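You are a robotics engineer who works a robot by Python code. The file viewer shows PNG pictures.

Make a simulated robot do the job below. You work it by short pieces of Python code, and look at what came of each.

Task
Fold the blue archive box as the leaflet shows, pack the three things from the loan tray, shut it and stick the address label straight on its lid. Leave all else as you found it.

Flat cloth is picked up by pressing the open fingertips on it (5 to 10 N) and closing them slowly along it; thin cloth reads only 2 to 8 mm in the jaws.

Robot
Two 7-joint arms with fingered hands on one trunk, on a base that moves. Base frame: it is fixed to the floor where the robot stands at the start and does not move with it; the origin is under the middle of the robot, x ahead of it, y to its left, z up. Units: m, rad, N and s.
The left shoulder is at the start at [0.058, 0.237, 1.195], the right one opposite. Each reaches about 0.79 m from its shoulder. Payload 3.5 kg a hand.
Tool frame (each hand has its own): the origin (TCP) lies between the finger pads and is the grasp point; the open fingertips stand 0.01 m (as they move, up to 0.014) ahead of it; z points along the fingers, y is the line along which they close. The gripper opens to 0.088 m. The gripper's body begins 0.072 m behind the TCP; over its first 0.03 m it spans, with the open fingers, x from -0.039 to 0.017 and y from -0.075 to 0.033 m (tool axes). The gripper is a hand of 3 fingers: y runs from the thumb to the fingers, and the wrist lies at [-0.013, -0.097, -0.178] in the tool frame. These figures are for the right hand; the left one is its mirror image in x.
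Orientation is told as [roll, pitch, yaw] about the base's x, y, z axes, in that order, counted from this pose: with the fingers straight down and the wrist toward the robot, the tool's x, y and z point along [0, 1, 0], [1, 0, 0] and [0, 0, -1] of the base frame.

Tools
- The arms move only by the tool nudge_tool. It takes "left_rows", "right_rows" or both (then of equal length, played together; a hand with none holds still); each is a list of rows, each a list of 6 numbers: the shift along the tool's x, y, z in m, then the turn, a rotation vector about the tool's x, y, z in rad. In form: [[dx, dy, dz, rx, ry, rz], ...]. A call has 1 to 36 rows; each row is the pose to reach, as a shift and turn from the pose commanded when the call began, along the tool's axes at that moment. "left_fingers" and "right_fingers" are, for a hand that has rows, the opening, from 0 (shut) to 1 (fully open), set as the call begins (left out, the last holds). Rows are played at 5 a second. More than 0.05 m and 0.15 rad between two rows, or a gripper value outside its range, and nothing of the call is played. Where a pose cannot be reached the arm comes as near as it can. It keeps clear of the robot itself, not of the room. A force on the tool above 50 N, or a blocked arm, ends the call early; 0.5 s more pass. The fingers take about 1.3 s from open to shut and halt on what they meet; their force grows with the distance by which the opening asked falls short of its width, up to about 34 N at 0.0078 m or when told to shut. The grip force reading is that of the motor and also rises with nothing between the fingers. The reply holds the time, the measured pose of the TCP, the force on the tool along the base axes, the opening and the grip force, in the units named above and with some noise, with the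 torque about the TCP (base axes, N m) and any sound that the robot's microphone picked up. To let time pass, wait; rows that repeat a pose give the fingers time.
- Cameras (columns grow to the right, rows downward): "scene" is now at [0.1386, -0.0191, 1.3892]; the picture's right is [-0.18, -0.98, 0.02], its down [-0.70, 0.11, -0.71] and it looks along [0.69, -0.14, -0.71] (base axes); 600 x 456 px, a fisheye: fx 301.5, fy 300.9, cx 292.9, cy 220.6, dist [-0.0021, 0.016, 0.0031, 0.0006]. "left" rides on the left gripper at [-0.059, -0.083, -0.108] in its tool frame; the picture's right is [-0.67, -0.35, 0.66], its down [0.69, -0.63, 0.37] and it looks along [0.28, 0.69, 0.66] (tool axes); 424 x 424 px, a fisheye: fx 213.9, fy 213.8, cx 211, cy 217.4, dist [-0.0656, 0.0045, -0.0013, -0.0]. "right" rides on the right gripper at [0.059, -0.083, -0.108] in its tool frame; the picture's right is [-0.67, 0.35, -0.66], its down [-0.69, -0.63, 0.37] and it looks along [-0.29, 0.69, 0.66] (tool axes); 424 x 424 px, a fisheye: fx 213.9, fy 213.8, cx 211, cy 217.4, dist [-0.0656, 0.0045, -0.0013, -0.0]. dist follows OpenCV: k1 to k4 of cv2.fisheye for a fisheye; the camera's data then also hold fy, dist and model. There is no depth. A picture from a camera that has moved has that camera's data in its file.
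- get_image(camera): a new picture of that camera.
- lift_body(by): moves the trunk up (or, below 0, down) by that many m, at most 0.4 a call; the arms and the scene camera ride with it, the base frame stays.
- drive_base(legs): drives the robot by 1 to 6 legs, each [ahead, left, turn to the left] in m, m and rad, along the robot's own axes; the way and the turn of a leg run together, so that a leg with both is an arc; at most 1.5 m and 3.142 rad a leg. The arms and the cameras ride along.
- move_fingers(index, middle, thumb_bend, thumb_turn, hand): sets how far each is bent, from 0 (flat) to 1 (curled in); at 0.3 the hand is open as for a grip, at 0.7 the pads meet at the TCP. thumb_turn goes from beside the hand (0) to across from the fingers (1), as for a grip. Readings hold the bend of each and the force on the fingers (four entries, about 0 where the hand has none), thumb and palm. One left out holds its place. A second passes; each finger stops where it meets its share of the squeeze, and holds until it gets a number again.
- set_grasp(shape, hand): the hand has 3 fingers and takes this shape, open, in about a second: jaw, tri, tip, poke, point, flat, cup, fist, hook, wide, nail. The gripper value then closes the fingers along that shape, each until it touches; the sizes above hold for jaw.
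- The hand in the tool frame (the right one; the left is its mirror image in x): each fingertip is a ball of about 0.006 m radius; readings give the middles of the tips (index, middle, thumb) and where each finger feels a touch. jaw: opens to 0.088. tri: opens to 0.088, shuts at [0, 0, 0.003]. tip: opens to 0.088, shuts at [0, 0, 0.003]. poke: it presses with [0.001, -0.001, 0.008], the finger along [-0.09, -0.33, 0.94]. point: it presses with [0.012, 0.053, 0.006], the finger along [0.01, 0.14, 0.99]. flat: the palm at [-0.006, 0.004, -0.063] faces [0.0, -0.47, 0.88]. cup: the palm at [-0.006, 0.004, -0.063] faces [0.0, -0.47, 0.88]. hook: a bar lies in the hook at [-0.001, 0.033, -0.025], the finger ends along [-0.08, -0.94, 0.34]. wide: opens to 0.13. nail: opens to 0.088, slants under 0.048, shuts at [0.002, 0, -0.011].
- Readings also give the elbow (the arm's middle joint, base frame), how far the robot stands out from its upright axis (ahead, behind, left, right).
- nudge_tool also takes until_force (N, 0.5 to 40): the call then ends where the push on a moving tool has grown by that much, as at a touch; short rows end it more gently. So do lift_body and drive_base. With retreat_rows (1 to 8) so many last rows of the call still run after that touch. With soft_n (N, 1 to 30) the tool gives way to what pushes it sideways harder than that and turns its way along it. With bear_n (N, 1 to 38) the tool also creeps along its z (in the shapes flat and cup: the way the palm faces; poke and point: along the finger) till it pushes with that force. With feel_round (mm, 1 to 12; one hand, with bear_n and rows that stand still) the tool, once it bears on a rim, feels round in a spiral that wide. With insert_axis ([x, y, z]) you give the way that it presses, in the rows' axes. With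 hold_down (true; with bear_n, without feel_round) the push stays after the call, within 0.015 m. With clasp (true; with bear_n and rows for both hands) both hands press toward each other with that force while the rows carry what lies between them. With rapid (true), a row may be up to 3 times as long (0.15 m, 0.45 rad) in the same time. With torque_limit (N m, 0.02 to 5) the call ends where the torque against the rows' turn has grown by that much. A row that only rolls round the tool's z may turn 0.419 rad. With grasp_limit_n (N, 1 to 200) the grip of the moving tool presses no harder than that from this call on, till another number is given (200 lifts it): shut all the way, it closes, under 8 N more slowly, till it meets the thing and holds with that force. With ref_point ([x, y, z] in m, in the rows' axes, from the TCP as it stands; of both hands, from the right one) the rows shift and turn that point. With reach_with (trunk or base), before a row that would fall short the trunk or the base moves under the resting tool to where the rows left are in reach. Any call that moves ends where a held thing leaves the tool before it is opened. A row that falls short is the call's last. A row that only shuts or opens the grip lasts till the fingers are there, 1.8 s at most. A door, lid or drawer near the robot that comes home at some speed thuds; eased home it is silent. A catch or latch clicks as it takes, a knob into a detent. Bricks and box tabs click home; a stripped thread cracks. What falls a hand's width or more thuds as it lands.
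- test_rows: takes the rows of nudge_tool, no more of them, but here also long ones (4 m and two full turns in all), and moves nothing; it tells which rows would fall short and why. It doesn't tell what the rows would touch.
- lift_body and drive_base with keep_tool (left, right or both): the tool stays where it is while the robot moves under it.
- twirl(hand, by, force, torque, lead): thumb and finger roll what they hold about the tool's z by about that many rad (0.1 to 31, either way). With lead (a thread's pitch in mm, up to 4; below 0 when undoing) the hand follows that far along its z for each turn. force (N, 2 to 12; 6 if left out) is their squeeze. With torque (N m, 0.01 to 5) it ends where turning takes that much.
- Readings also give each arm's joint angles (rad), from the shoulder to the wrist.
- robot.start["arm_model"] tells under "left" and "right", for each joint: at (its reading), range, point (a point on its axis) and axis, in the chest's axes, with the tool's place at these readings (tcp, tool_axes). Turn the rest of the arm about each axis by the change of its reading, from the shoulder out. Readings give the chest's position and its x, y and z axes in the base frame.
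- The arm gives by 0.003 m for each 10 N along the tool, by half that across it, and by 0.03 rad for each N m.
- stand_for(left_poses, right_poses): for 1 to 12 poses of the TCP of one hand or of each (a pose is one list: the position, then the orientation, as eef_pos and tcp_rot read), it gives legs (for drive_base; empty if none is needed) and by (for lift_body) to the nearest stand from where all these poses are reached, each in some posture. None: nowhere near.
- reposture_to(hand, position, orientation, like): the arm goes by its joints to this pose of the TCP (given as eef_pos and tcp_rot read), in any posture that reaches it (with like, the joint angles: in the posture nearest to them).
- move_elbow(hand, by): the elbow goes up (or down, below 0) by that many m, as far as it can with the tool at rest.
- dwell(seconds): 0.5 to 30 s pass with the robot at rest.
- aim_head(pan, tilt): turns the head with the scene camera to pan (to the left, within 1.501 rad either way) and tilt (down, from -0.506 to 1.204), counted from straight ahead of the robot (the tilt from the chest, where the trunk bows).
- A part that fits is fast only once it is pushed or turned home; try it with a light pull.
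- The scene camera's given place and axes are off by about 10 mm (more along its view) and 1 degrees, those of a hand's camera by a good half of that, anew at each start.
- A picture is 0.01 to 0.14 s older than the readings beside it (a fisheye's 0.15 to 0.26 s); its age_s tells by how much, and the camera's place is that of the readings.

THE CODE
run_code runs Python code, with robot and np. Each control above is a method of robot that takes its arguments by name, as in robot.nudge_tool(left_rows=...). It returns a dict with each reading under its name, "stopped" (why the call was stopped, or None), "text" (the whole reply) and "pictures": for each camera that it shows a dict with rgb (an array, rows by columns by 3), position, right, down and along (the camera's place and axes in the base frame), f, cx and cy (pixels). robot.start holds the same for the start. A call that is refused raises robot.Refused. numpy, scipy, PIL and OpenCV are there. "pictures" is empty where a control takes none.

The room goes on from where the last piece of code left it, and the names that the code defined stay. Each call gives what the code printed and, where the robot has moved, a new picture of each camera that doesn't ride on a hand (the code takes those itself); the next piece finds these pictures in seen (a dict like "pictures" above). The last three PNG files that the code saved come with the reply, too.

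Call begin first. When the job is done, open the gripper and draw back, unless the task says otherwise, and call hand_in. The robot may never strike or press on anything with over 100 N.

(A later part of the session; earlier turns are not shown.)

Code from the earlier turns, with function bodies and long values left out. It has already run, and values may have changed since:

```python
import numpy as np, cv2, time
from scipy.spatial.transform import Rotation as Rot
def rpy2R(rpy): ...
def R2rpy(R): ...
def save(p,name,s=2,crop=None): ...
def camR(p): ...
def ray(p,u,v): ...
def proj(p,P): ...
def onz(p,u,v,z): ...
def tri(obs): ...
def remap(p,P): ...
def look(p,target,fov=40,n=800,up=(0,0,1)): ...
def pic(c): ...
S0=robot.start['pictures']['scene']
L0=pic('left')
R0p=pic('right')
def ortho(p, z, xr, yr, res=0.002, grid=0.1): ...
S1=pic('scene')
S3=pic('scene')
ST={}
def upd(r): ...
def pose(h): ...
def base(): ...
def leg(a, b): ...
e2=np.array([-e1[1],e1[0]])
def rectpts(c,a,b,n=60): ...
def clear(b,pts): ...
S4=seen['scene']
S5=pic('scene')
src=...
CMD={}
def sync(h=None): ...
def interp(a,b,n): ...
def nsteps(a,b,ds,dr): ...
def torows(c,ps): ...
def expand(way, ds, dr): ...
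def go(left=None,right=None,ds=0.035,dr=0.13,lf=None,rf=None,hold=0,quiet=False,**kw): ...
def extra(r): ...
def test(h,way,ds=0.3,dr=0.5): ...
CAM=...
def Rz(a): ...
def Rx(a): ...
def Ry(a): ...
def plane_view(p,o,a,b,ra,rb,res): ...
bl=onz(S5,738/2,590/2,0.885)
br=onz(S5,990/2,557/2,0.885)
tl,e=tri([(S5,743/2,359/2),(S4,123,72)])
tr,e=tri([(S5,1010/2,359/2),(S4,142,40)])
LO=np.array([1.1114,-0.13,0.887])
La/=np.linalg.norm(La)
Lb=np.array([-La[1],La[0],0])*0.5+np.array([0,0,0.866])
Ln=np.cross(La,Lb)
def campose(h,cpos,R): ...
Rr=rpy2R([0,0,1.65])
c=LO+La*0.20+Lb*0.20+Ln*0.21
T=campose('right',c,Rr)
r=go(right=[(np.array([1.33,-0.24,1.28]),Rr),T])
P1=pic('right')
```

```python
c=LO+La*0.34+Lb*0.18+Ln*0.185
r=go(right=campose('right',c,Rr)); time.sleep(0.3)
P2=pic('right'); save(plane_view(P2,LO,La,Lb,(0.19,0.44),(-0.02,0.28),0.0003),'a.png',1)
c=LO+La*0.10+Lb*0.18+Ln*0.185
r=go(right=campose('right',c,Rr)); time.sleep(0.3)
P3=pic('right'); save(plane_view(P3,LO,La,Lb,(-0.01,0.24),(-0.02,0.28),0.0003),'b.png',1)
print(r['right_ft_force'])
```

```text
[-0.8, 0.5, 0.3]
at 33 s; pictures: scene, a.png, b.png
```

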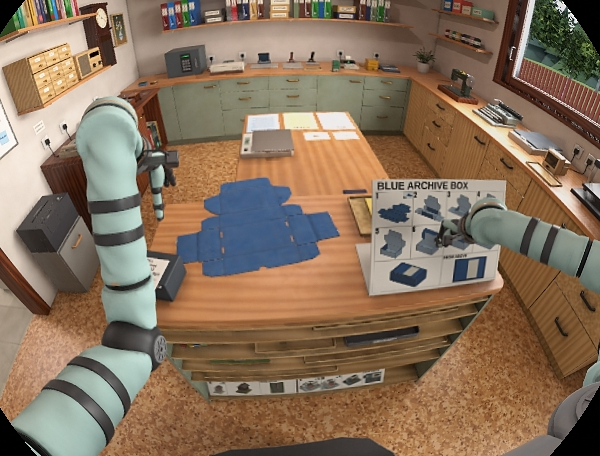

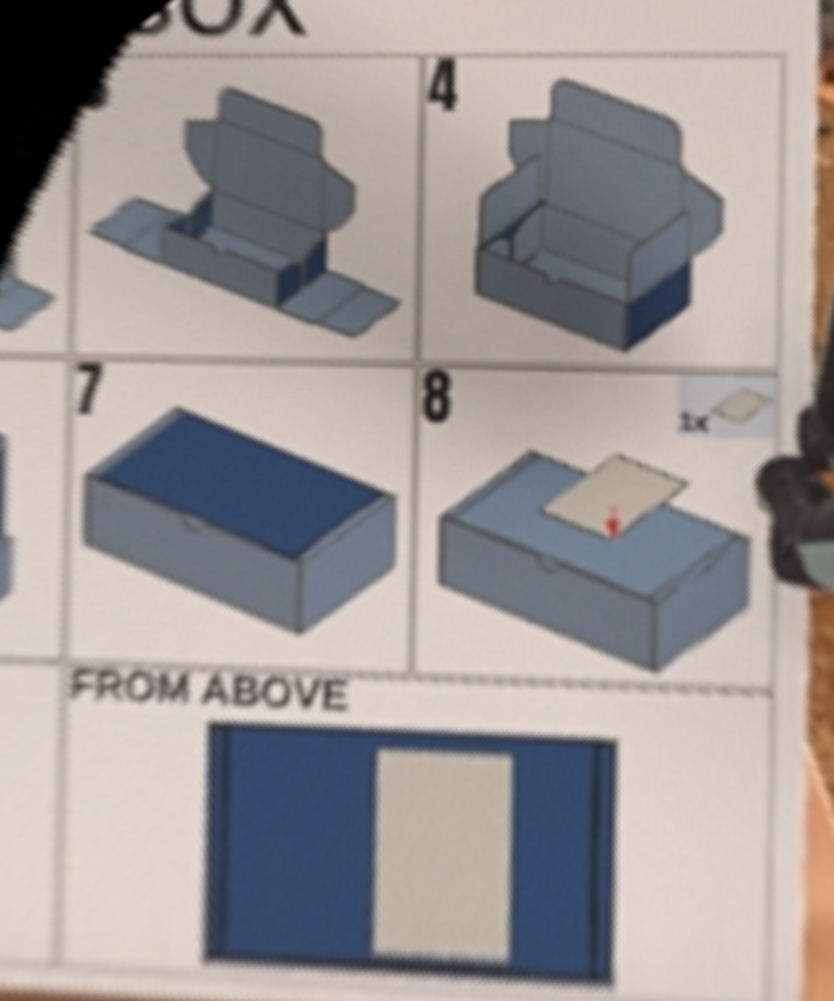

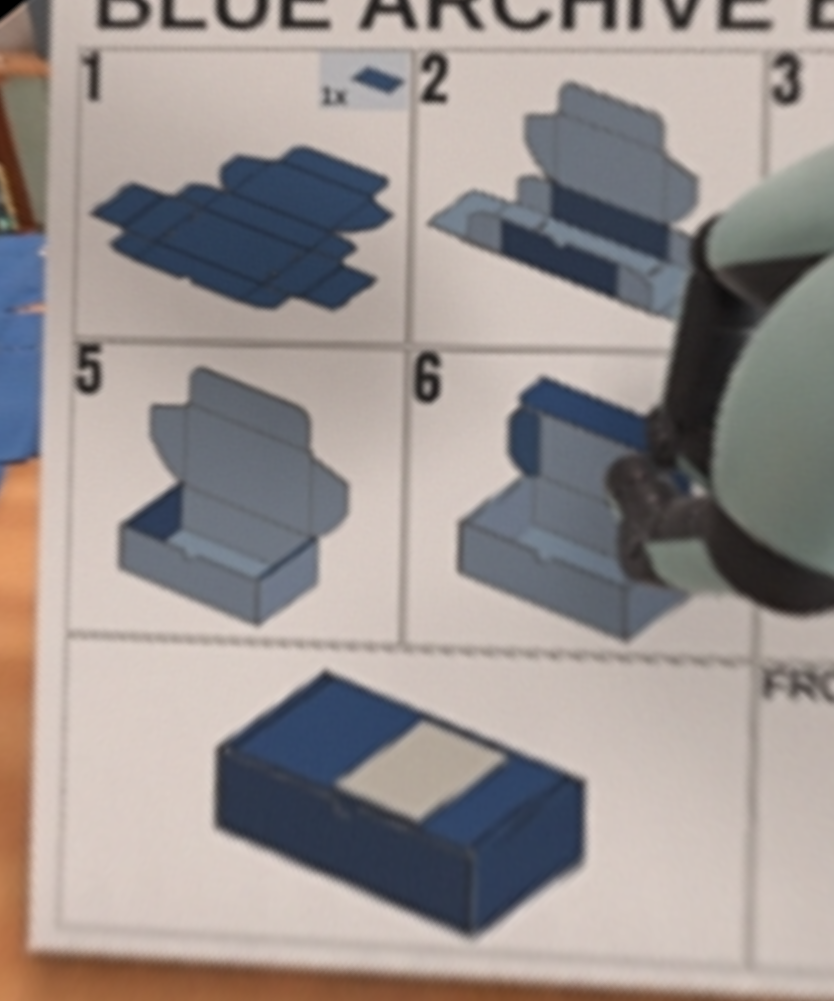

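```python
r=go(right=[(CMD['right'][0]+np.array([0.01,-0.06,0.02]),None),(np.array([1.15,-0.25,1.26]),rpy2R([0,0,1.836]))])
r=upd(robot.set_grasp(shape='jaw',hand='right'))
tg=np.array([0.77,0.05])-e2*0.625
r=upd(robot.drive_base(legs=[leg(base(),(tg[0],tg[1],1.836))])); print(r['stopped'],base(),tg); sync()
r=upd(robot.aim_head(pan=0,tilt=0.8)); S6=pic('scene'); save(S6,'a.png',2)
print(pose('left')[0],pose('right')[0])
```

```text
None [ 0.9277 -0.5534  1.838 ] [ 0.9337 -0.5532]
[ 0.6296 -0.0781  1.2335] [ 1.0769 -0.1031  1.2635]
at 40 s; pictures: scene, a.png
```

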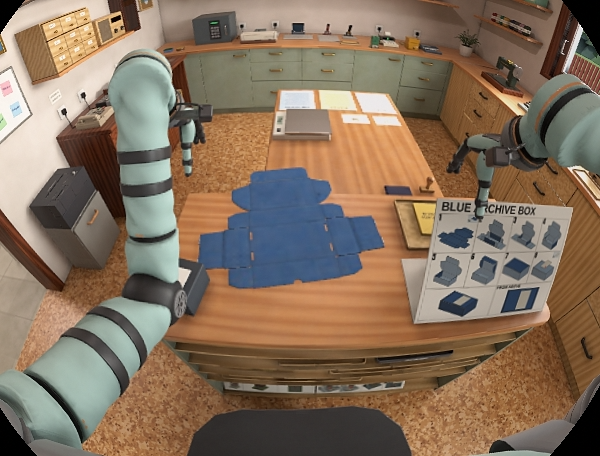

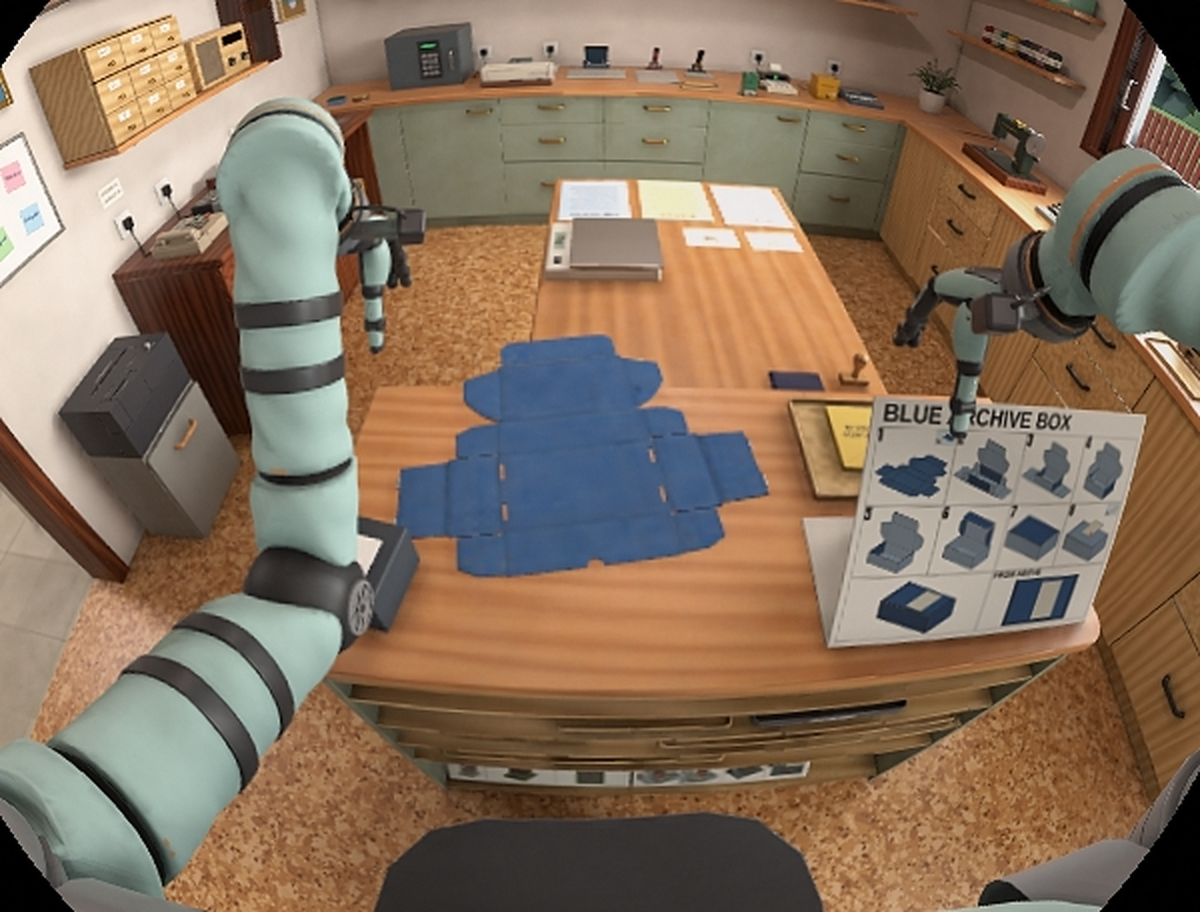

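```python
HD=1.836
DO=np.array([0.77,0.05,0.885]); DR=Rz(HD-np.pi/2)   # desk frame: x right, y away, z up
def Dp(x,y,z): return DO+DR@np.array([x,y,z])
def toD(p): return DR.T@(np.asarray(p)-DO)
def DRot(roll=0,pitch=0,yaw=0): return rpy2R([roll,pitch,HD+yaw])
r=upd(robot.move_elbow(hand='left',by=0.15)); print(r['left_elbow'],r['left_joint angles'],r['stopped'])
print(toD(pose('left')[0]),toD(pose('right')[0]))
r=go(left=(Dp(-0.33,-0.12,0.33),DRot()))
PR=[]
for x,y,z,pt,yw in [(0.16,-0.1,0.2,0.2,0),(0.08,-0.05,0.12,0.3,-0.2),(0.1,0.1,0.12,0.2,-0.2)]:
    r=go(right=(Dp(x,y,z),DRot(0,pt,yw))); time.sleep(0.4); PR.append(pic('right')); print(toD(r['right_elbow']))
for i,p in enumerate(PR): save(p,'p%d.png'%i,2)
```

```text
[0.4659, -0.3846, 1.3181] [1.236, 0.913, -0.801, 1.784, 1.593, -1.908, 1.597] None
[-0.1707 -0.0863  0.3463] [ 0.2555 -0.2287  0.3794]
[ 0.4017 -0.3431  0.3968]
[ 0.2855 -0.3052  0.36  ]
OFF right 0.0759 0.048
STOP: None | right hand out of reach, approached as far as the arm can: row 3 (row 3: the arm is stretched; short by 0.015 m and 0.017 rad) / right joints allow a turn about the tool's z of: [0.0, -0.524]
[ 0.1574 -0.3013  0.3866]
at 49 s; pictures: scene, p0.png, p1.png, p2.png
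```

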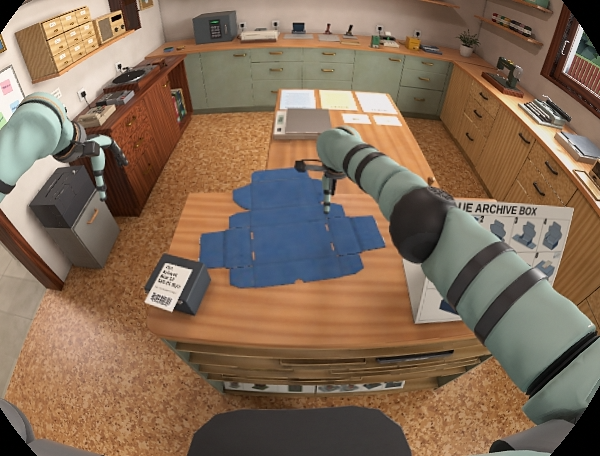

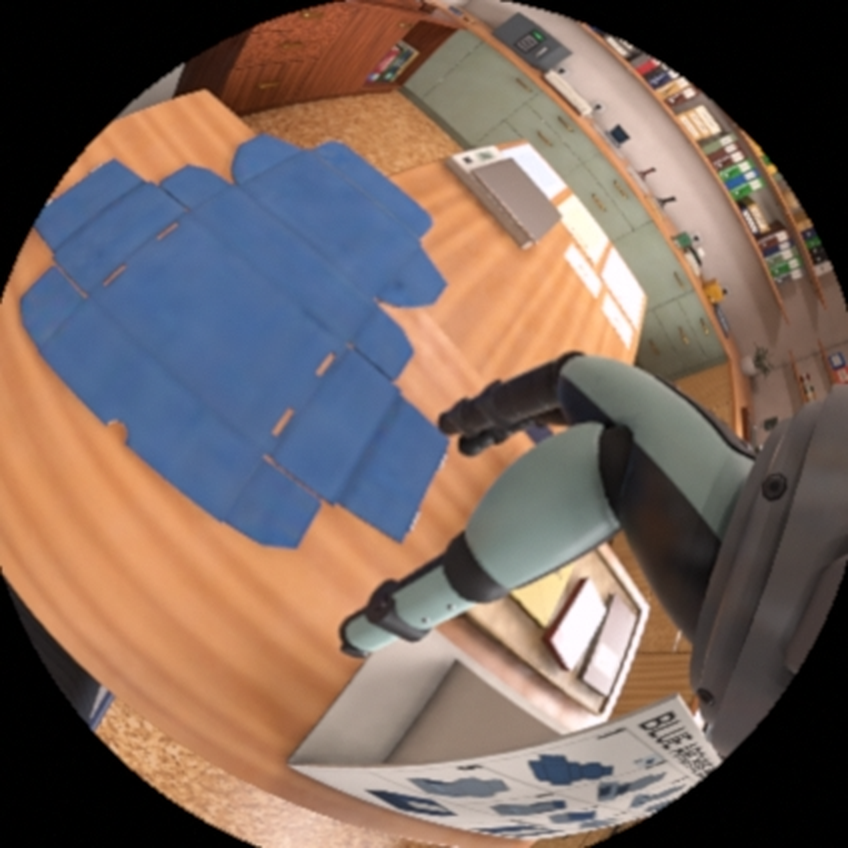

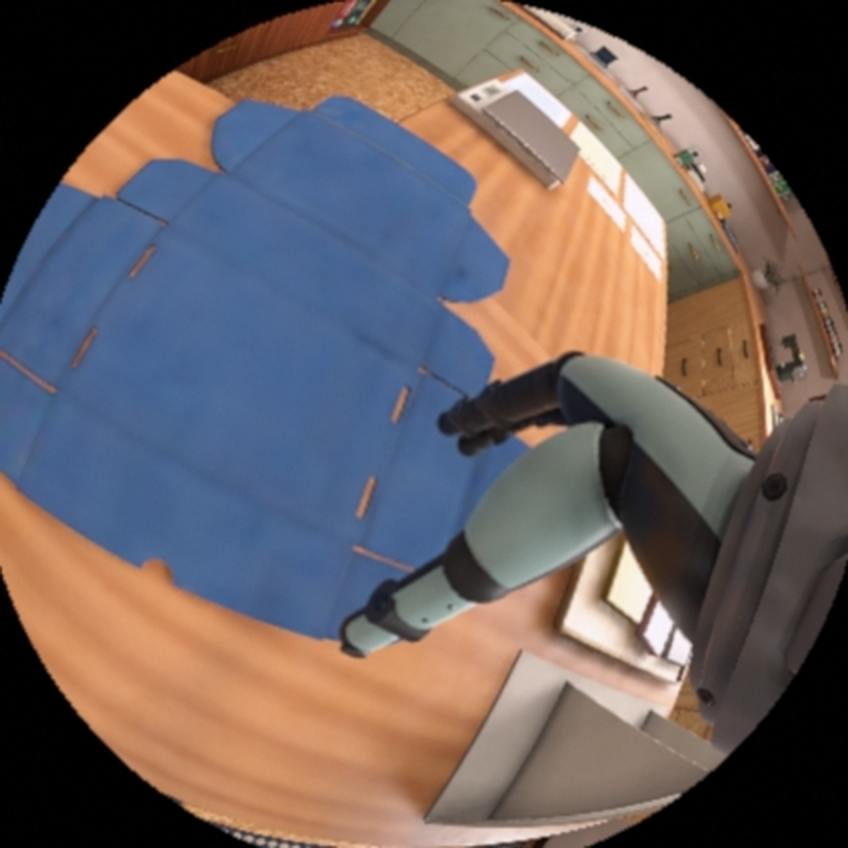

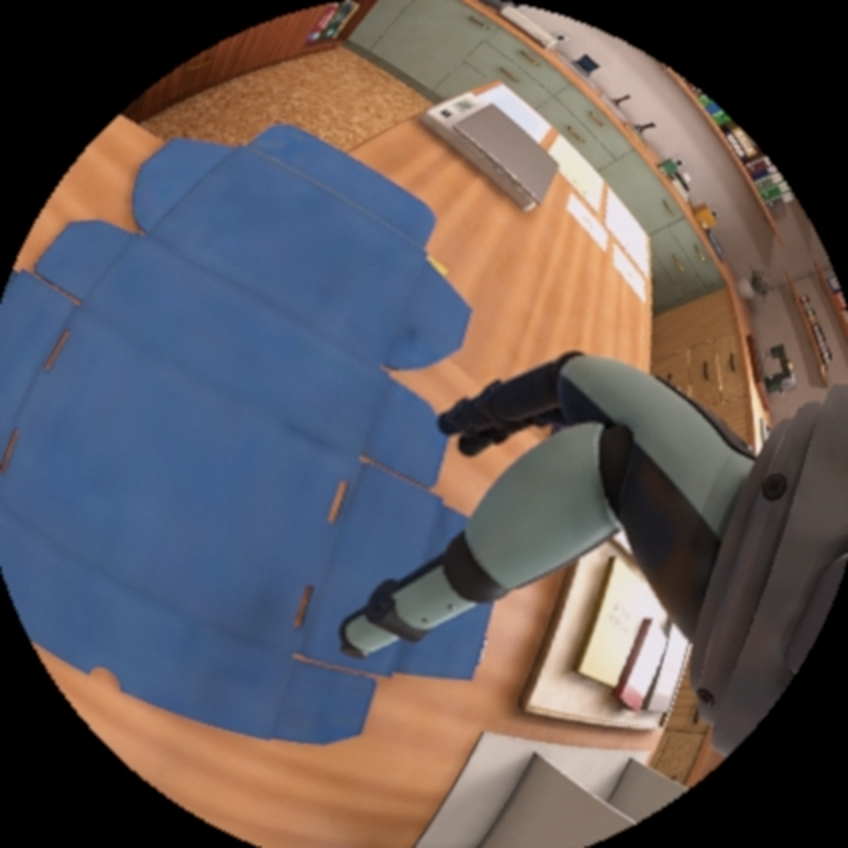

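```python
r=go(right=(Dp(0.08,-0.19,0.10),DRot()))
r=go(right=(Dp(0.08,-0.19,0.04),DRot()),rf=0.0,hold=5)
print(r['right_fingertips'],r['right_grasp_force'],toD(r['right_elbow']))
r=go(right=(Dp(0.08,-0.19,-0.02),DRot()),ds=0.002,until_force=2.5)
print(r['text'])
```

```text
[[0.004, 0.0459, 0.0037], [-0.009, 0.0276, 0.0021], [0.0001, -0.0316, 0.0035]] 0.0 [ 0.3571 -0.3599  0.2936]
STOP: stopped in row 20 (right hand): the force on the tool changed by as much as was asked; the commanded pose now lies on the row's line, as far along as the tool got | right joints allow a turn about the tool's z of: [1.396, -6.109] / stopped in row 20 (right hand): the force on the tool changed by as much as was asked; the commanded pose now lies on the row's line, as far along as the tool got
time: 57.5
left_eef_pos: [0.4814, -0.1543, 1.2177]
left_tcp_rot: [-0.001, 0.0, 1.836]
left_ft_force: [-0.3, -0.6, -0.3]
left_moment: [-0.01, 0.0, 0.04]
left_width: 0.0878
left_grasp_force: 0.1
left_shape: jaw
left_bend: [0.3, 0.3, 0.3, 0.97]
left_finger forces: [0.1, 0.0, 0.0, 0.1, 0.1, 0.0]
left_fingertips: [[-0.0053, 0.0492, 0.0028], [0.0088, 0.0503, 0.003], [-0.001, -0.05, 0.0012]]
left_joint angles: [0.89, 1.33, -0.559, 1.888, 1.655, -1.614, 1.196]
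left_elbow: [0.3999, -0.5167, 1.321]
right_eef_pos: [0.8973, -0.1124, 0.8903]
right_tcp_rot: [0.002, -0.006, 1.836]
right_ft_force: [-0.2, 0.6, 4.2]
right_moment: [0.11, 0.07, -0.01]
right_width: 0.0158
right_grasp_force: 34.5
right_shape: jaw
right_bend: [0.44, 0.76, 0.75, 1.0]
right_finger forces: [5.6, 0.0, 0.1, 0.0, 0.0, 0.0]
right_fingertips: [[0.0062, 0.0281, 0.0072], [-0.0084, -0.0107, -0.0034], [0.0018, 0.02, -0.0092]]
right_touch: [[0.0062, 0.0282, 0.0033], -, -]
right_joint angles: [0.852, 0.607, -1.419, 1.738, 0.672, -1.456, 1.998]
right_elbow: [1.207, -0.2137, 1.1635]
right joints allow a turn about the tool's z of: [1.396, -6.109]
trunk travel left (down, up): [-0.396, 0.058]
robot x, y, heading: [0.9278, -0.5536, 1.838]
stands out: [0.564, 0.244, 0.575, 0.417]
chest position: [0.9351, -0.5725, 1.3226]
chest axes: [[-0.2625, 0.9649, -0.0123], [-0.9649, -0.2625, -0.0008], [-0.0041, 0.0117, 0.9999]]
head pan, tilt: [0.0, 0.801]
stopped in row 20 (right hand): the force on the tool changed by as much as was asked; the commanded pose now lies on the row's line, as far along as the tool got
at 57 s; pictures: scene
```

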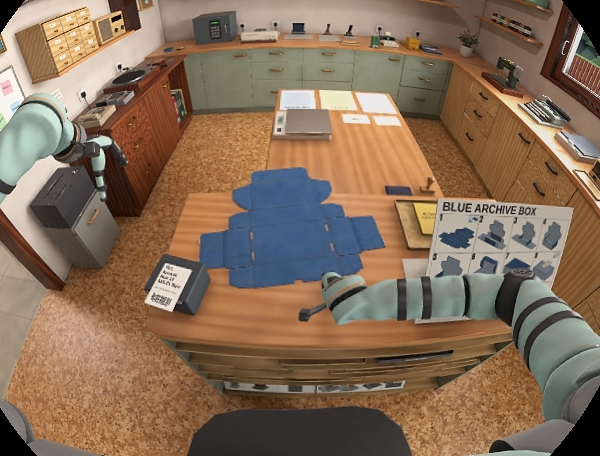

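```python
time.sleep(0.3); a=pic('right')
def fs(h): return (ST[h+'_bend'],ST[h+'_fingertips'],ST[h+'_finger forces'],ST[h+'_grasp_force'],ST[h+'_width'])
r=go(right=(Dp(0.08,-0.19,0.06),DRot()),hold=3); print(fs('right'))
b=pic('right')
r=go(right=(None,None),rf=1.0,hold=5); print(r['time'],fs('right'))
r=go(right=(None,None),rf=0.0,hold=1); print(r['time'],fs('right'))
r=go(right=(None,None),hold=4); print(r['time'],fs('right'))
c=pic('right')
save(np.hstack([a['rgb'],b['rgb'],c['rgb']]),'a.png',1.2)
```

```text
([0.55, 0.76, 0.77, 1.0], [[0.0044, 0.0215, 0.0029], [-0.0084, -0.0107, -0.0034], [0.002, 0.0215, -0.0096]], [0.1, 0.0, 0.1, 0.0, 0.1, 0.0], 34.2, 0.0017)
65.2 ([0.3, 0.3, 0.35, 0.97], [[0.0048, 0.0491, 0.0016], [-0.0103, 0.0503, 0.003], [-0.0003, -0.0499, 0.001]], [0.1, 0.1, 0.0, 0.0, 0.0, 0.0], 0.0, 0.0818)
69.2 ([0.71, 0.72, 0.71, 1.0], [[0.0067, -0.0021, 0.0022], [-0.0082, 0.0001, 0.0015], [0.0, -0.001, 0.0006]], [0.0, 0.1, 0.0, 0.0, 0.0, 0.0], 34.0, 0.0002)
70.3 ([0.73, 0.72, 0.76, 1.0], [[0.0043, -0.0038, 0.0002], [-0.0089, -0.0001, 0.0018], [-0.0007, 0.0023, -0.0003]], [0.1, 0.0, 0.1, 0.0, 0.1, 0.0], 34.1, 0.0002)
at 70 s; pictures: scene, a.png
```

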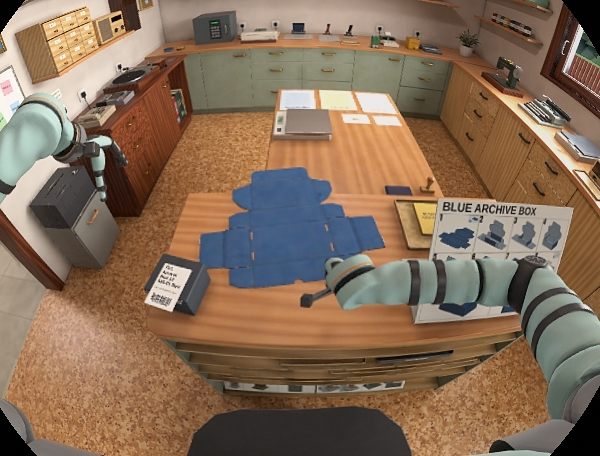

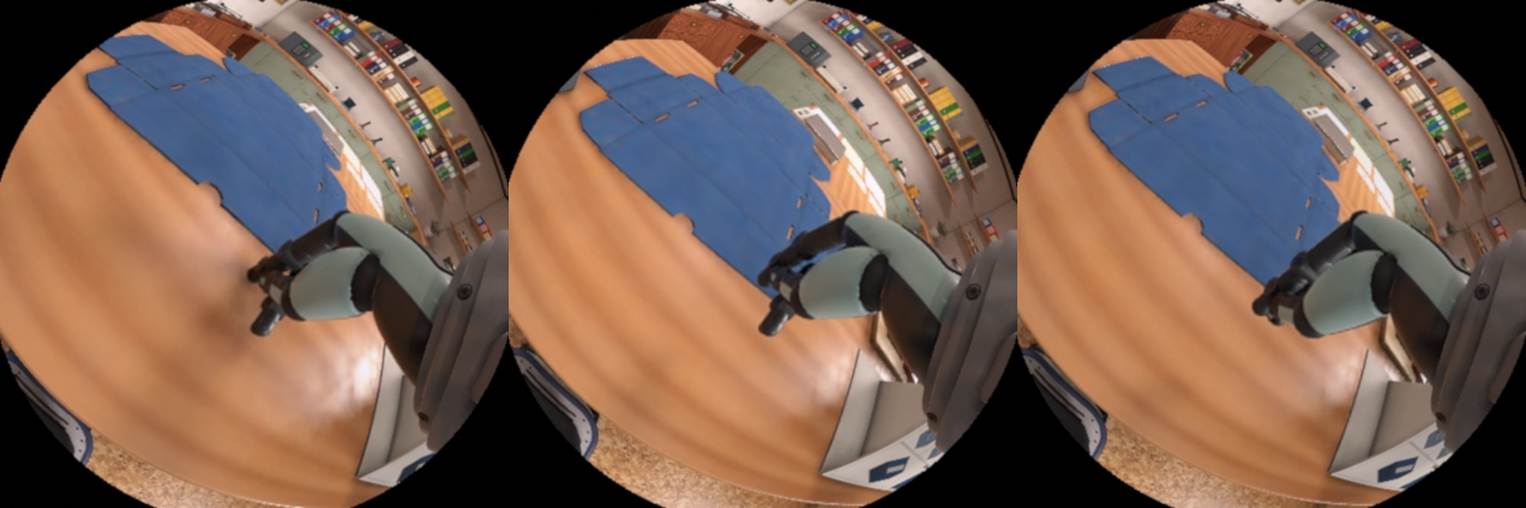

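```python
r=go(right=(Dp(0.10,-0.22,0.16),DRot()),rf=1.0)
CAL={'left':[L0],'right':[R0p]+PR,'scene':[S0,S1,S3,S4,S5,S6]}
for x,y,z,ro,pt,yw in [(0.10,-0.22,0.16,0,0,0),(0.02,-0.15,0.12,0,0.2,-0.5),(0.0,-0.12,0.16,0.3,-0.3,-0.3),(0.12,-0.05,0.15,-0.3,0,0.6),(0.14,-0.02,0.2,0.0,-0.4,0.3),(0.12,-0.2,0.25,0.2,0.3,0.0)]:
    r=go(right=(Dp(x,y,z),DRot(ro,pt,yw))); time.sleep(0.5); CAL['right'].append(pic('right')); print(toD(r['right_elbow']))
r=go(right=(Dp(0.24,-0.3,0.33),DRot()))
for x,y,z,ro,pt,yw in [(-0.15,-0.18,0.2,0,0,0),(-0.05,-0.15,0.12,0,0.2,0.5),(-0.02,-0.12,0.16,-0.3,-0.3,0.3),(-0.14,-0.03,0.15,0.3,0,-0.6),(-0.16,-0.02,0.2,0.0,-0.4,-0.3),(-0.15,-0.06,0.13,0,0.2,0.2),(-0.2,-0.2,0.25,-0.2,0.3,0.3)]:
    r=go(left=(Dp(x,y,z),DRot(ro,pt,yw))); time.sleep(0.5); CAL['left'].append(pic('left')); print(toD(r['left_elbow']))
r=go(left=(Dp(-0.33,-0.2,0.33),DRot()))
for pan,tilt in [(0.5,0.5),(-0.5,0.9),(0.4,1.0),(0,0.85)]:
    robot.aim_head(pan=pan,tilt=tilt); time.sleep(0.4); CAL['scene'].append(pic('scene'))
save(np.vstack([np.hstack([p['rgb'] for p in CAL['left'][i:i+4]]) for i in (0,4)]),'a.png',0.9)
```

```text
[ 0.3975 -0.3515  0.3531]
[ 0.2702 -0.3134  0.3336]
[ 0.2998 -0.3186  0.3311]
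[ 0.351  -0.3114  0.4455]
[ 0.4097 -0.348   0.4072]
[ 0.4247 -0.3553  0.4956]
OFF right 0.0473 0.098
STOP: None | right hand out of reach, approached as far as the arm can: row 5 (row 5: joint 4 at its end (1 is at the shoulder); short by 0.018 m and 0.035 rad) / right joints allow a turn about the tool's z of: [0.698, -2.094]
[-0.4288 -0.3835  0.3458]
[-0.2922 -0.3303  0.3072]
[-0.3214 -0.3426  0.3012]
[-0.3614 -0.3153  0.4316]
[-0.4232 -0.3607  0.389 ]
[-0.3552 -0.3176  0.3927]
[-0.4801 -0.4101  0.4791]
at 104 s; pictures: scene, a.png
```

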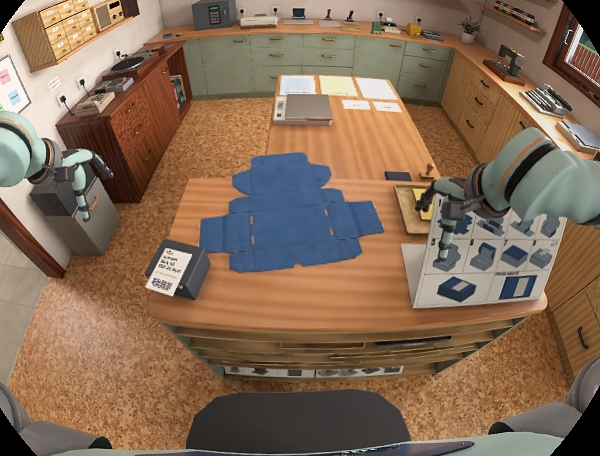

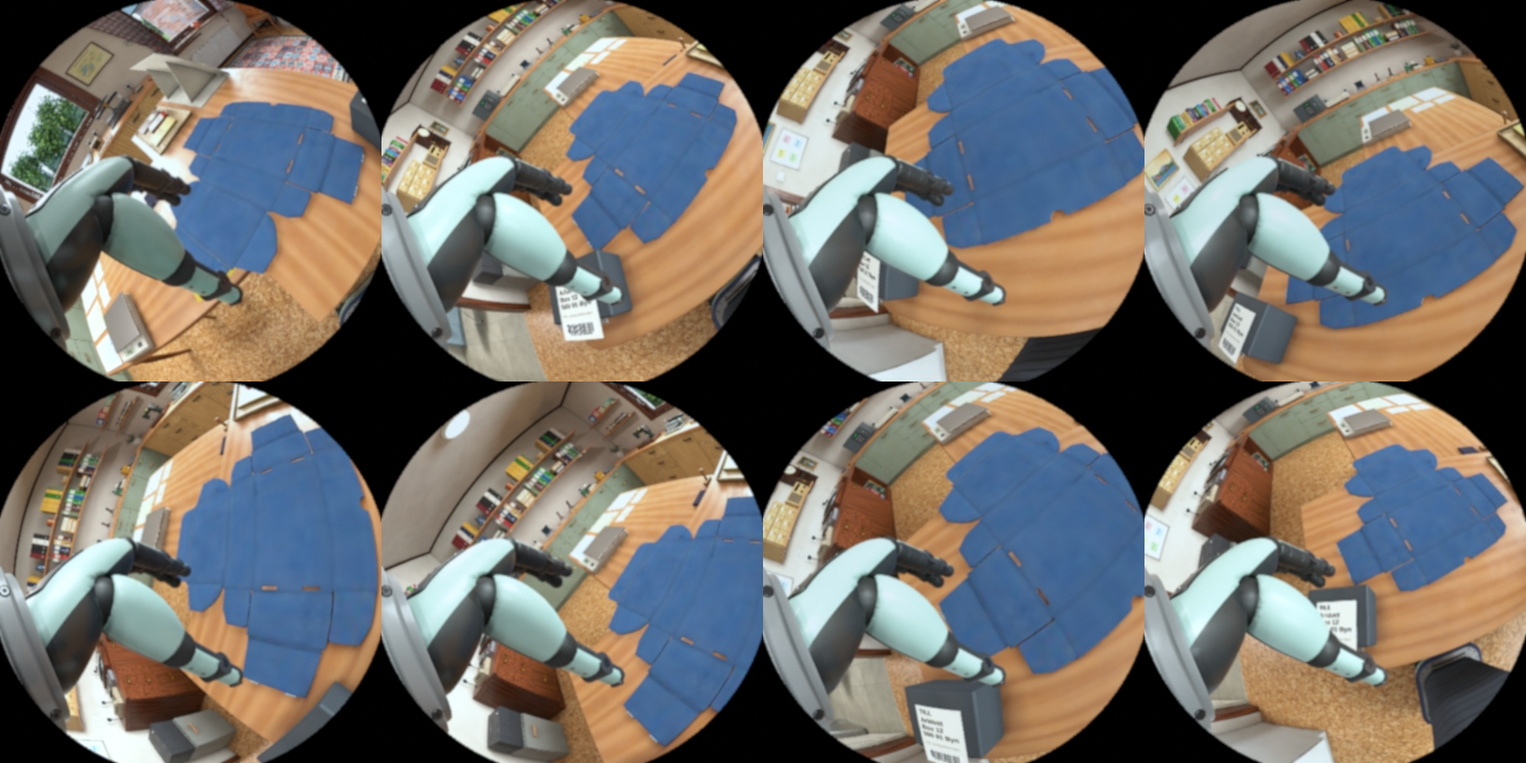

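```python
import pickle
pickle.dump(CAL,open('cal.pkl','wb'))
src=r'''
def rays(p,uv):
    uv=np.asarray(uv,float); x=(uv[:,0]-p['cx'])/p['f']; y=(uv[:,1]-p['cy'])/p['fy']; td=np.hypot(x,y)+1e-12; k=p['dist']; t=td.copy()
    for i in range(15):
        t-=(t*(1+k[0]*t**2+k[1]*t**4+k[2]*t**6+k[3]*t**8)-td)/(1+3*k[0]*t**2+5*k[1]*t**4+7*k[2]*t**6+9*k[3]*t**8)
    return np.stack([x/td*np.sin(t),y/td*np.sin(t),np.cos(t)],-1)
def corr(p,d):
    R=camR(p); q=dict(p); R2=R@Rot.from_rotvec(d[3:6]).as_matrix()
    q['position']=np.asarray(p['position'])+R@d[:3]; q['right'],q['down'],q['along']=R2.T; return q
'''
open('h5.py','w').write(src); exec(src)
ALL=[(c,p) for c in CAL for p in CAL[c]]
sift=cv2.SIFT_create(contrastThreshold=0.02)
F=[]
for c,p in ALL:
    g=cv2.cvtColor(np.asarray(p['rgb']).astype(np.uint8),cv2.COLOR_RGB2GRAY)
    m=np.full(g.shape,255,np.uint8)
    if c!='scene':
        m[:]=0; cv2.circle(m,(211,217),200,255,-1)
        poly=np.array([(210,200),(280,165),(424,185),(424,424),(340,424),(330,310),(300,280),(180,340),(160,320),(220,255)])
        if c=='left': poly[:,0]=422-poly[:,0]
        cv2.fillPoly(m,[poly],0)
    k,d=sift.detectAndCompute(g,m); uv=np.array([q.pt for q in k])-0.25; F.append((uv,d,rays(p,uv)))
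bf=cv2.BFMatcher(); M=[]
for i in range(len(ALL)):
    for j in range(i+1,len(ALL)):
        oi,oj=np.asarray(ALL[i][1]['position']),np.asarray(ALL[j][1]['position']); b=oj-oi
        if np.linalg.norm(b)<0.05: continue
        mm=[(a.queryIdx,a.trainIdx) for a,bb in bf.knnMatch(F[i][1],F[j][1],k=2) if a.distance<0.72*bb.distance]
        if len(mm)<6: continue
        mm=np.array(mm); di=F[i][2][mm[:,0]]@camR(ALL[i][1]).T; dj=F[j][2][mm[:,1]]@camR(ALL[j][1]).T
        n=np.cross(b,di); n/=np.linalg.norm(n,axis=1)[:,None]; e=np.abs((n*dj).sum(1)); ok=e<0.06
        if ok.sum()>=5: M.append((i,j,F[i][2][mm[ok,0]],F[j][2][mm[ok,1]]))
print(len(M),sum(len(m[2]) for m in M))
from scipy.optimize import least_squares
ci={'left':0,'right':1,'scene':2}
Rs=[camR(p) for c,p in ALL]; Os=[np.asarray(p['position']) for c,p in ALL]
def poses(x):
    D=[Rot.from_rotvec(x[6*k+3:6*k+6]).as_matrix() for k in range(3)]
    return [Rs[i]@D[ci[c]] for i,(c,p) in enumerate(ALL)],[Os[i]+Rs[i]@x[6*ci[c]:6*ci[c]+3] for i,(c,p) in enumerate(ALL)]
def epi(x):
    RR,OO=poses(x); out=[]
    for i,j,a,b in M:
        t=OO[j]-OO[i]; t=t/np.linalg.norm(t); di=a@RR[i].T; dj=b@RR[j].T; n1=np.cross(t,di); n2=np.cross(t,dj)
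        out.append((n1*dj).sum(1)/np.sqrt((n1**2).sum(1)+(n2**2).sum(1)+1e-4))
    return np.concatenate(out)/0.002
prior=np.tile([0.008]*3+[0.015]*3,3)
x=np.zeros(18)
for sc in (5,1):
    s=least_squares(lambda x:np.r_[epi(x),x/prior],x,loss='cauchy',f_scale=sc); x=s.x
print(x.reshape(3,6),np.median(np.abs(epi(x))),np.median(np.abs(epi(x*0))))
XC=x
```

```text
299 14300
[[-0.0028 -0.0005  0.0066 -0.0038 -0.0099  0.0015]
 [-0.0023  0.0023 -0.0073  0.0088  0.0027 -0.0015]
 [-0.0045 -0.0028  0.0026 -0.0069  0.0171  0.025 ]] 0.709633012590976 2.694839427514433
at 104 s; pictures: none, as the robot has not moved
```

```python
def C(c,p): return corr(p,XC[6*ci[c]:6*ci[c]+6])
def topD(p,z,xr,yr,res=0.001): return plane_view(p,np.r_[DO[:2],z],DR[:,0],DR[:,1],xr,yr,res)
im=topD(C('right',CAL['right'][1]),0.879,(-0.32,0.32),(-0.2,0.4)); im2=topD(C('left',CAL['left'][1]),0.879,(-0.32,0.32),(-0.2,0.4))
save(np.hstack([im,im2]),'a.png',1.2)
```

```text
at 104 s; pictures: a.png
```

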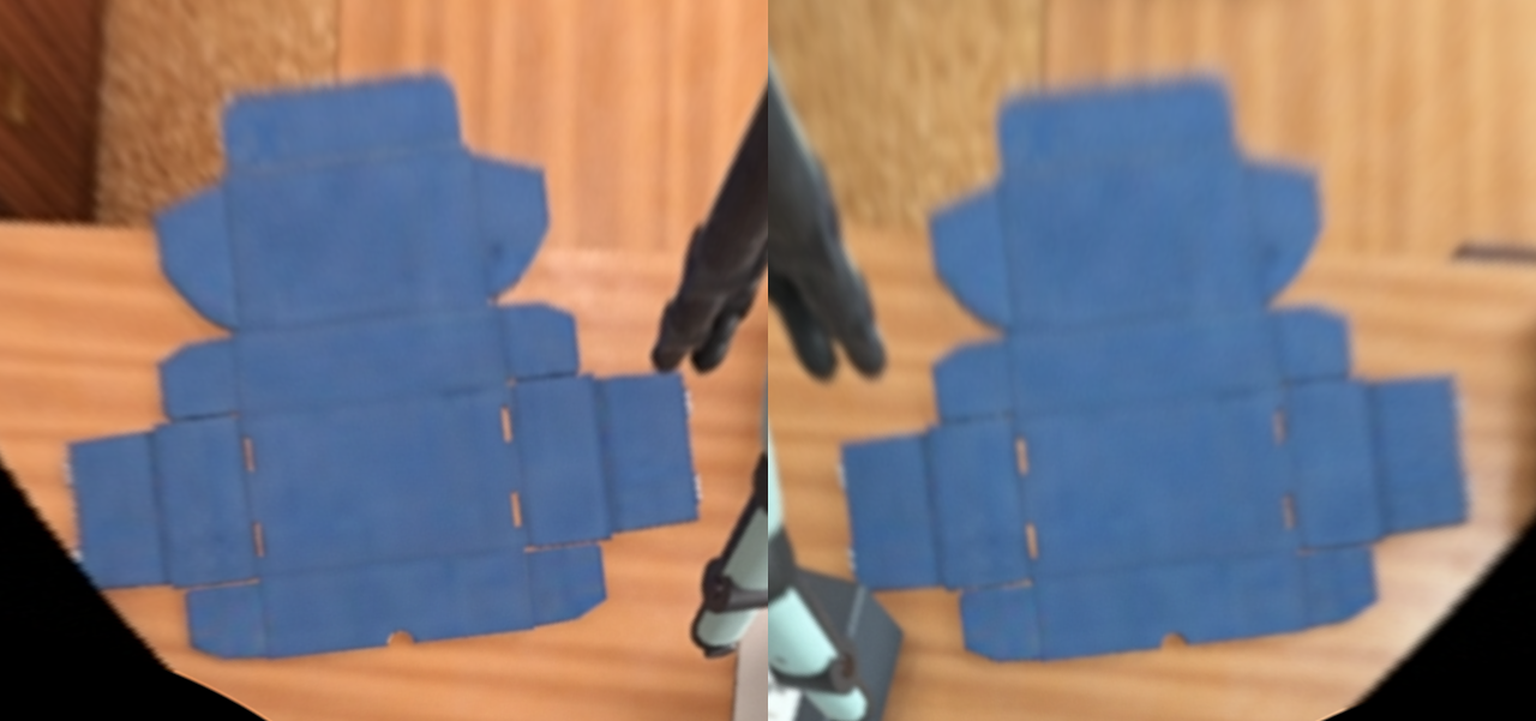

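```python
slots=np.array([(-0.1115,0.021),(-0.103,-0.05),(0.1025,0.0467),(0.112,-0.025)])
def findslot(p,s,z=0.879):
    im=topD(p,z,(s[0]-0.014,s[0]+0.014),(s[1]-0.025,s[1]+0.025),0.0005).astype(float)
    w=im[...,0]-im[...,2]; bg=np.median(w)
    if bg>-25: return None
    w=w-bg
    if w.max()<30: return None
    m=w>w.max()*0.45
    n,lab,st,cen=cv2.connectedComponentsWithStats(m.astype(np.uint8)); 
    best=None
    for k in range(1,n):
        x0,y0,ww,hh,ar=st[k]
        if x0>0 and y0>0 and x0+ww<im.shape[1] and y0+hh<im.shape[0] and 40<hh<75 and ww<32 and abs(cen[k][0]-28)<16:
            W=w*(lab==k); Y,X=np.indices(W.shape); best=(s[0]-0.014+0.0005*(W*X).sum()/W.sum(), s[1]+0.025-0.0005*(W*Y).sum()/W.sum())
    return best
OB=[]
for i,(c,p) in enumerate(ALL):
    q=C(c,p)
    for k,s in enumerate(slots):
        f=findslot(q,s)
        if f is not None:
            P=np.r_[Dp(f[0],f[1],0)[:2],0.879]; d=(P-q['position']); d=camR(q).T@d/np.linalg.norm(d); OB.append((i,k,d))
print(len(OB))
def slotres(x):
    RR,OO=poses(x); X=x[18:].reshape(4,3); out=[]
    for i,k,d in OB:
        v=X[k]-OO[i]; v=v/np.linalg.norm(v); out.append(v-RR[i]@d)
    return np.concatenate(out)/0.002
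x=np.r_[XC,np.concatenate([np.r_[Dp(s[0],s[1],0)[:2],0.879] for s in slots])]
s=least_squares(lambda x:np.r_[epi(x)*0.5,slotres(x)*1.5,x[:18]/prior],x,loss='soft_l1',f_scale=1); x=s.x
print(x[:18].reshape(3,6),np.median(np.abs(epi(x))),np.median(np.abs(slotres(x)))); SL=x[18:].reshape(4,3); print(SL,[toD(v) for v in SL])
XC=x[:18]
```

```text
100
[[-0.0024 -0.0028  0.0037 -0.0097 -0.0159  0.0025]
 [-0.0008  0.003  -0.0088  0.0138  0.0028 -0.0037]
 [-0.0017 -0.0022  0.0005 -0.0044  0.0135  0.0232]] 0.857499491330841 0.5737914547263023
[[ 0.6572  0.039   0.8838]
 [ 0.6837 -0.0267  0.8834]
 [ 0.857   0.1186  0.8841]
 [ 0.8831  0.0529  0.8839]] [array([-0.1118,  0.0189, -0.0012]), array([-0.1034, -0.0514, -0.0016]), array([ 0.1019,  0.0434, -0.0009]), array([ 0.1099, -0.0269, -0.0011])]
at 104 s; pictures: none, as the robot has not moved
```

```python
ZT=0.882
BO=np.r_[SL.mean(0)[:2],ZT]; v=(SL[2]+SL[3]-SL[0]-SL[1]); BA=np.arctan2(v[1],v[0]); BR=Rz(BA); print(BO,BA)
def Bp(x,y,z): return BO+BR@np.array([x,y,z],float)
def toB(p): return BR.T@(np.asarray(p,float)-BO)
def BRot(roll=0,pitch=0,yaw=0): return rpy2R([roll,pitch,BA+np.pi/2+yaw])
def topB(p,z,xr,yr,res=0.0005,grid=0.02):
    im=plane_view(p,Bp(0,0,z),BR[:,0],BR[:,1],xr,yr,res).copy()
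    if grid:
        ov=im.copy()
        for x in np.arange(np.ceil(xr[0]/grid)*grid,xr[1],grid):
            j=int(round((x-xr[0])/res)); cv2.line(ov,(j,0),(j,im.shape[0]),(255,255,0),1); cv2.putText(im,'%d'%round(x*1000),(j+2,12),0,0.35,(255,255,255),1); cv2.putText(ov,'%d'%round(x*1000),(j+2,12),0,0.35,(255,255,255),1)
        for y in np.arange(np.ceil(yr[0]/grid)*grid,yr[1],grid):
            i=int(round((yr[1]-y)/res)); cv2.line(ov,(0,i),(im.shape[1],i),(255,255,0),1); cv2.putText(im,'%d'%round(y*1000),(2,i-2),0,0.35,(255,255,255),1); cv2.putText(ov,'%d'%round(y*1000),(2,i-2),0,0.35,(255,255,255),1)
        im=(0.7*im+0.3*ov).astype(np.uint8)
    return im
save(topB(C('right',CAL['right'][1]),0.002,(-0.3,0.3),(-0.16,0.35)),'a.png',1)
save(topB(C('right',CAL['right'][7]),0.002,(-0.02,0.3),(-0.16,0.2),0.0003),'b.png',1)
```

```text
[0.7703 0.0459 0.882 ] 0.37947195490014946
at 104 s; pictures: a.png, b.png
```

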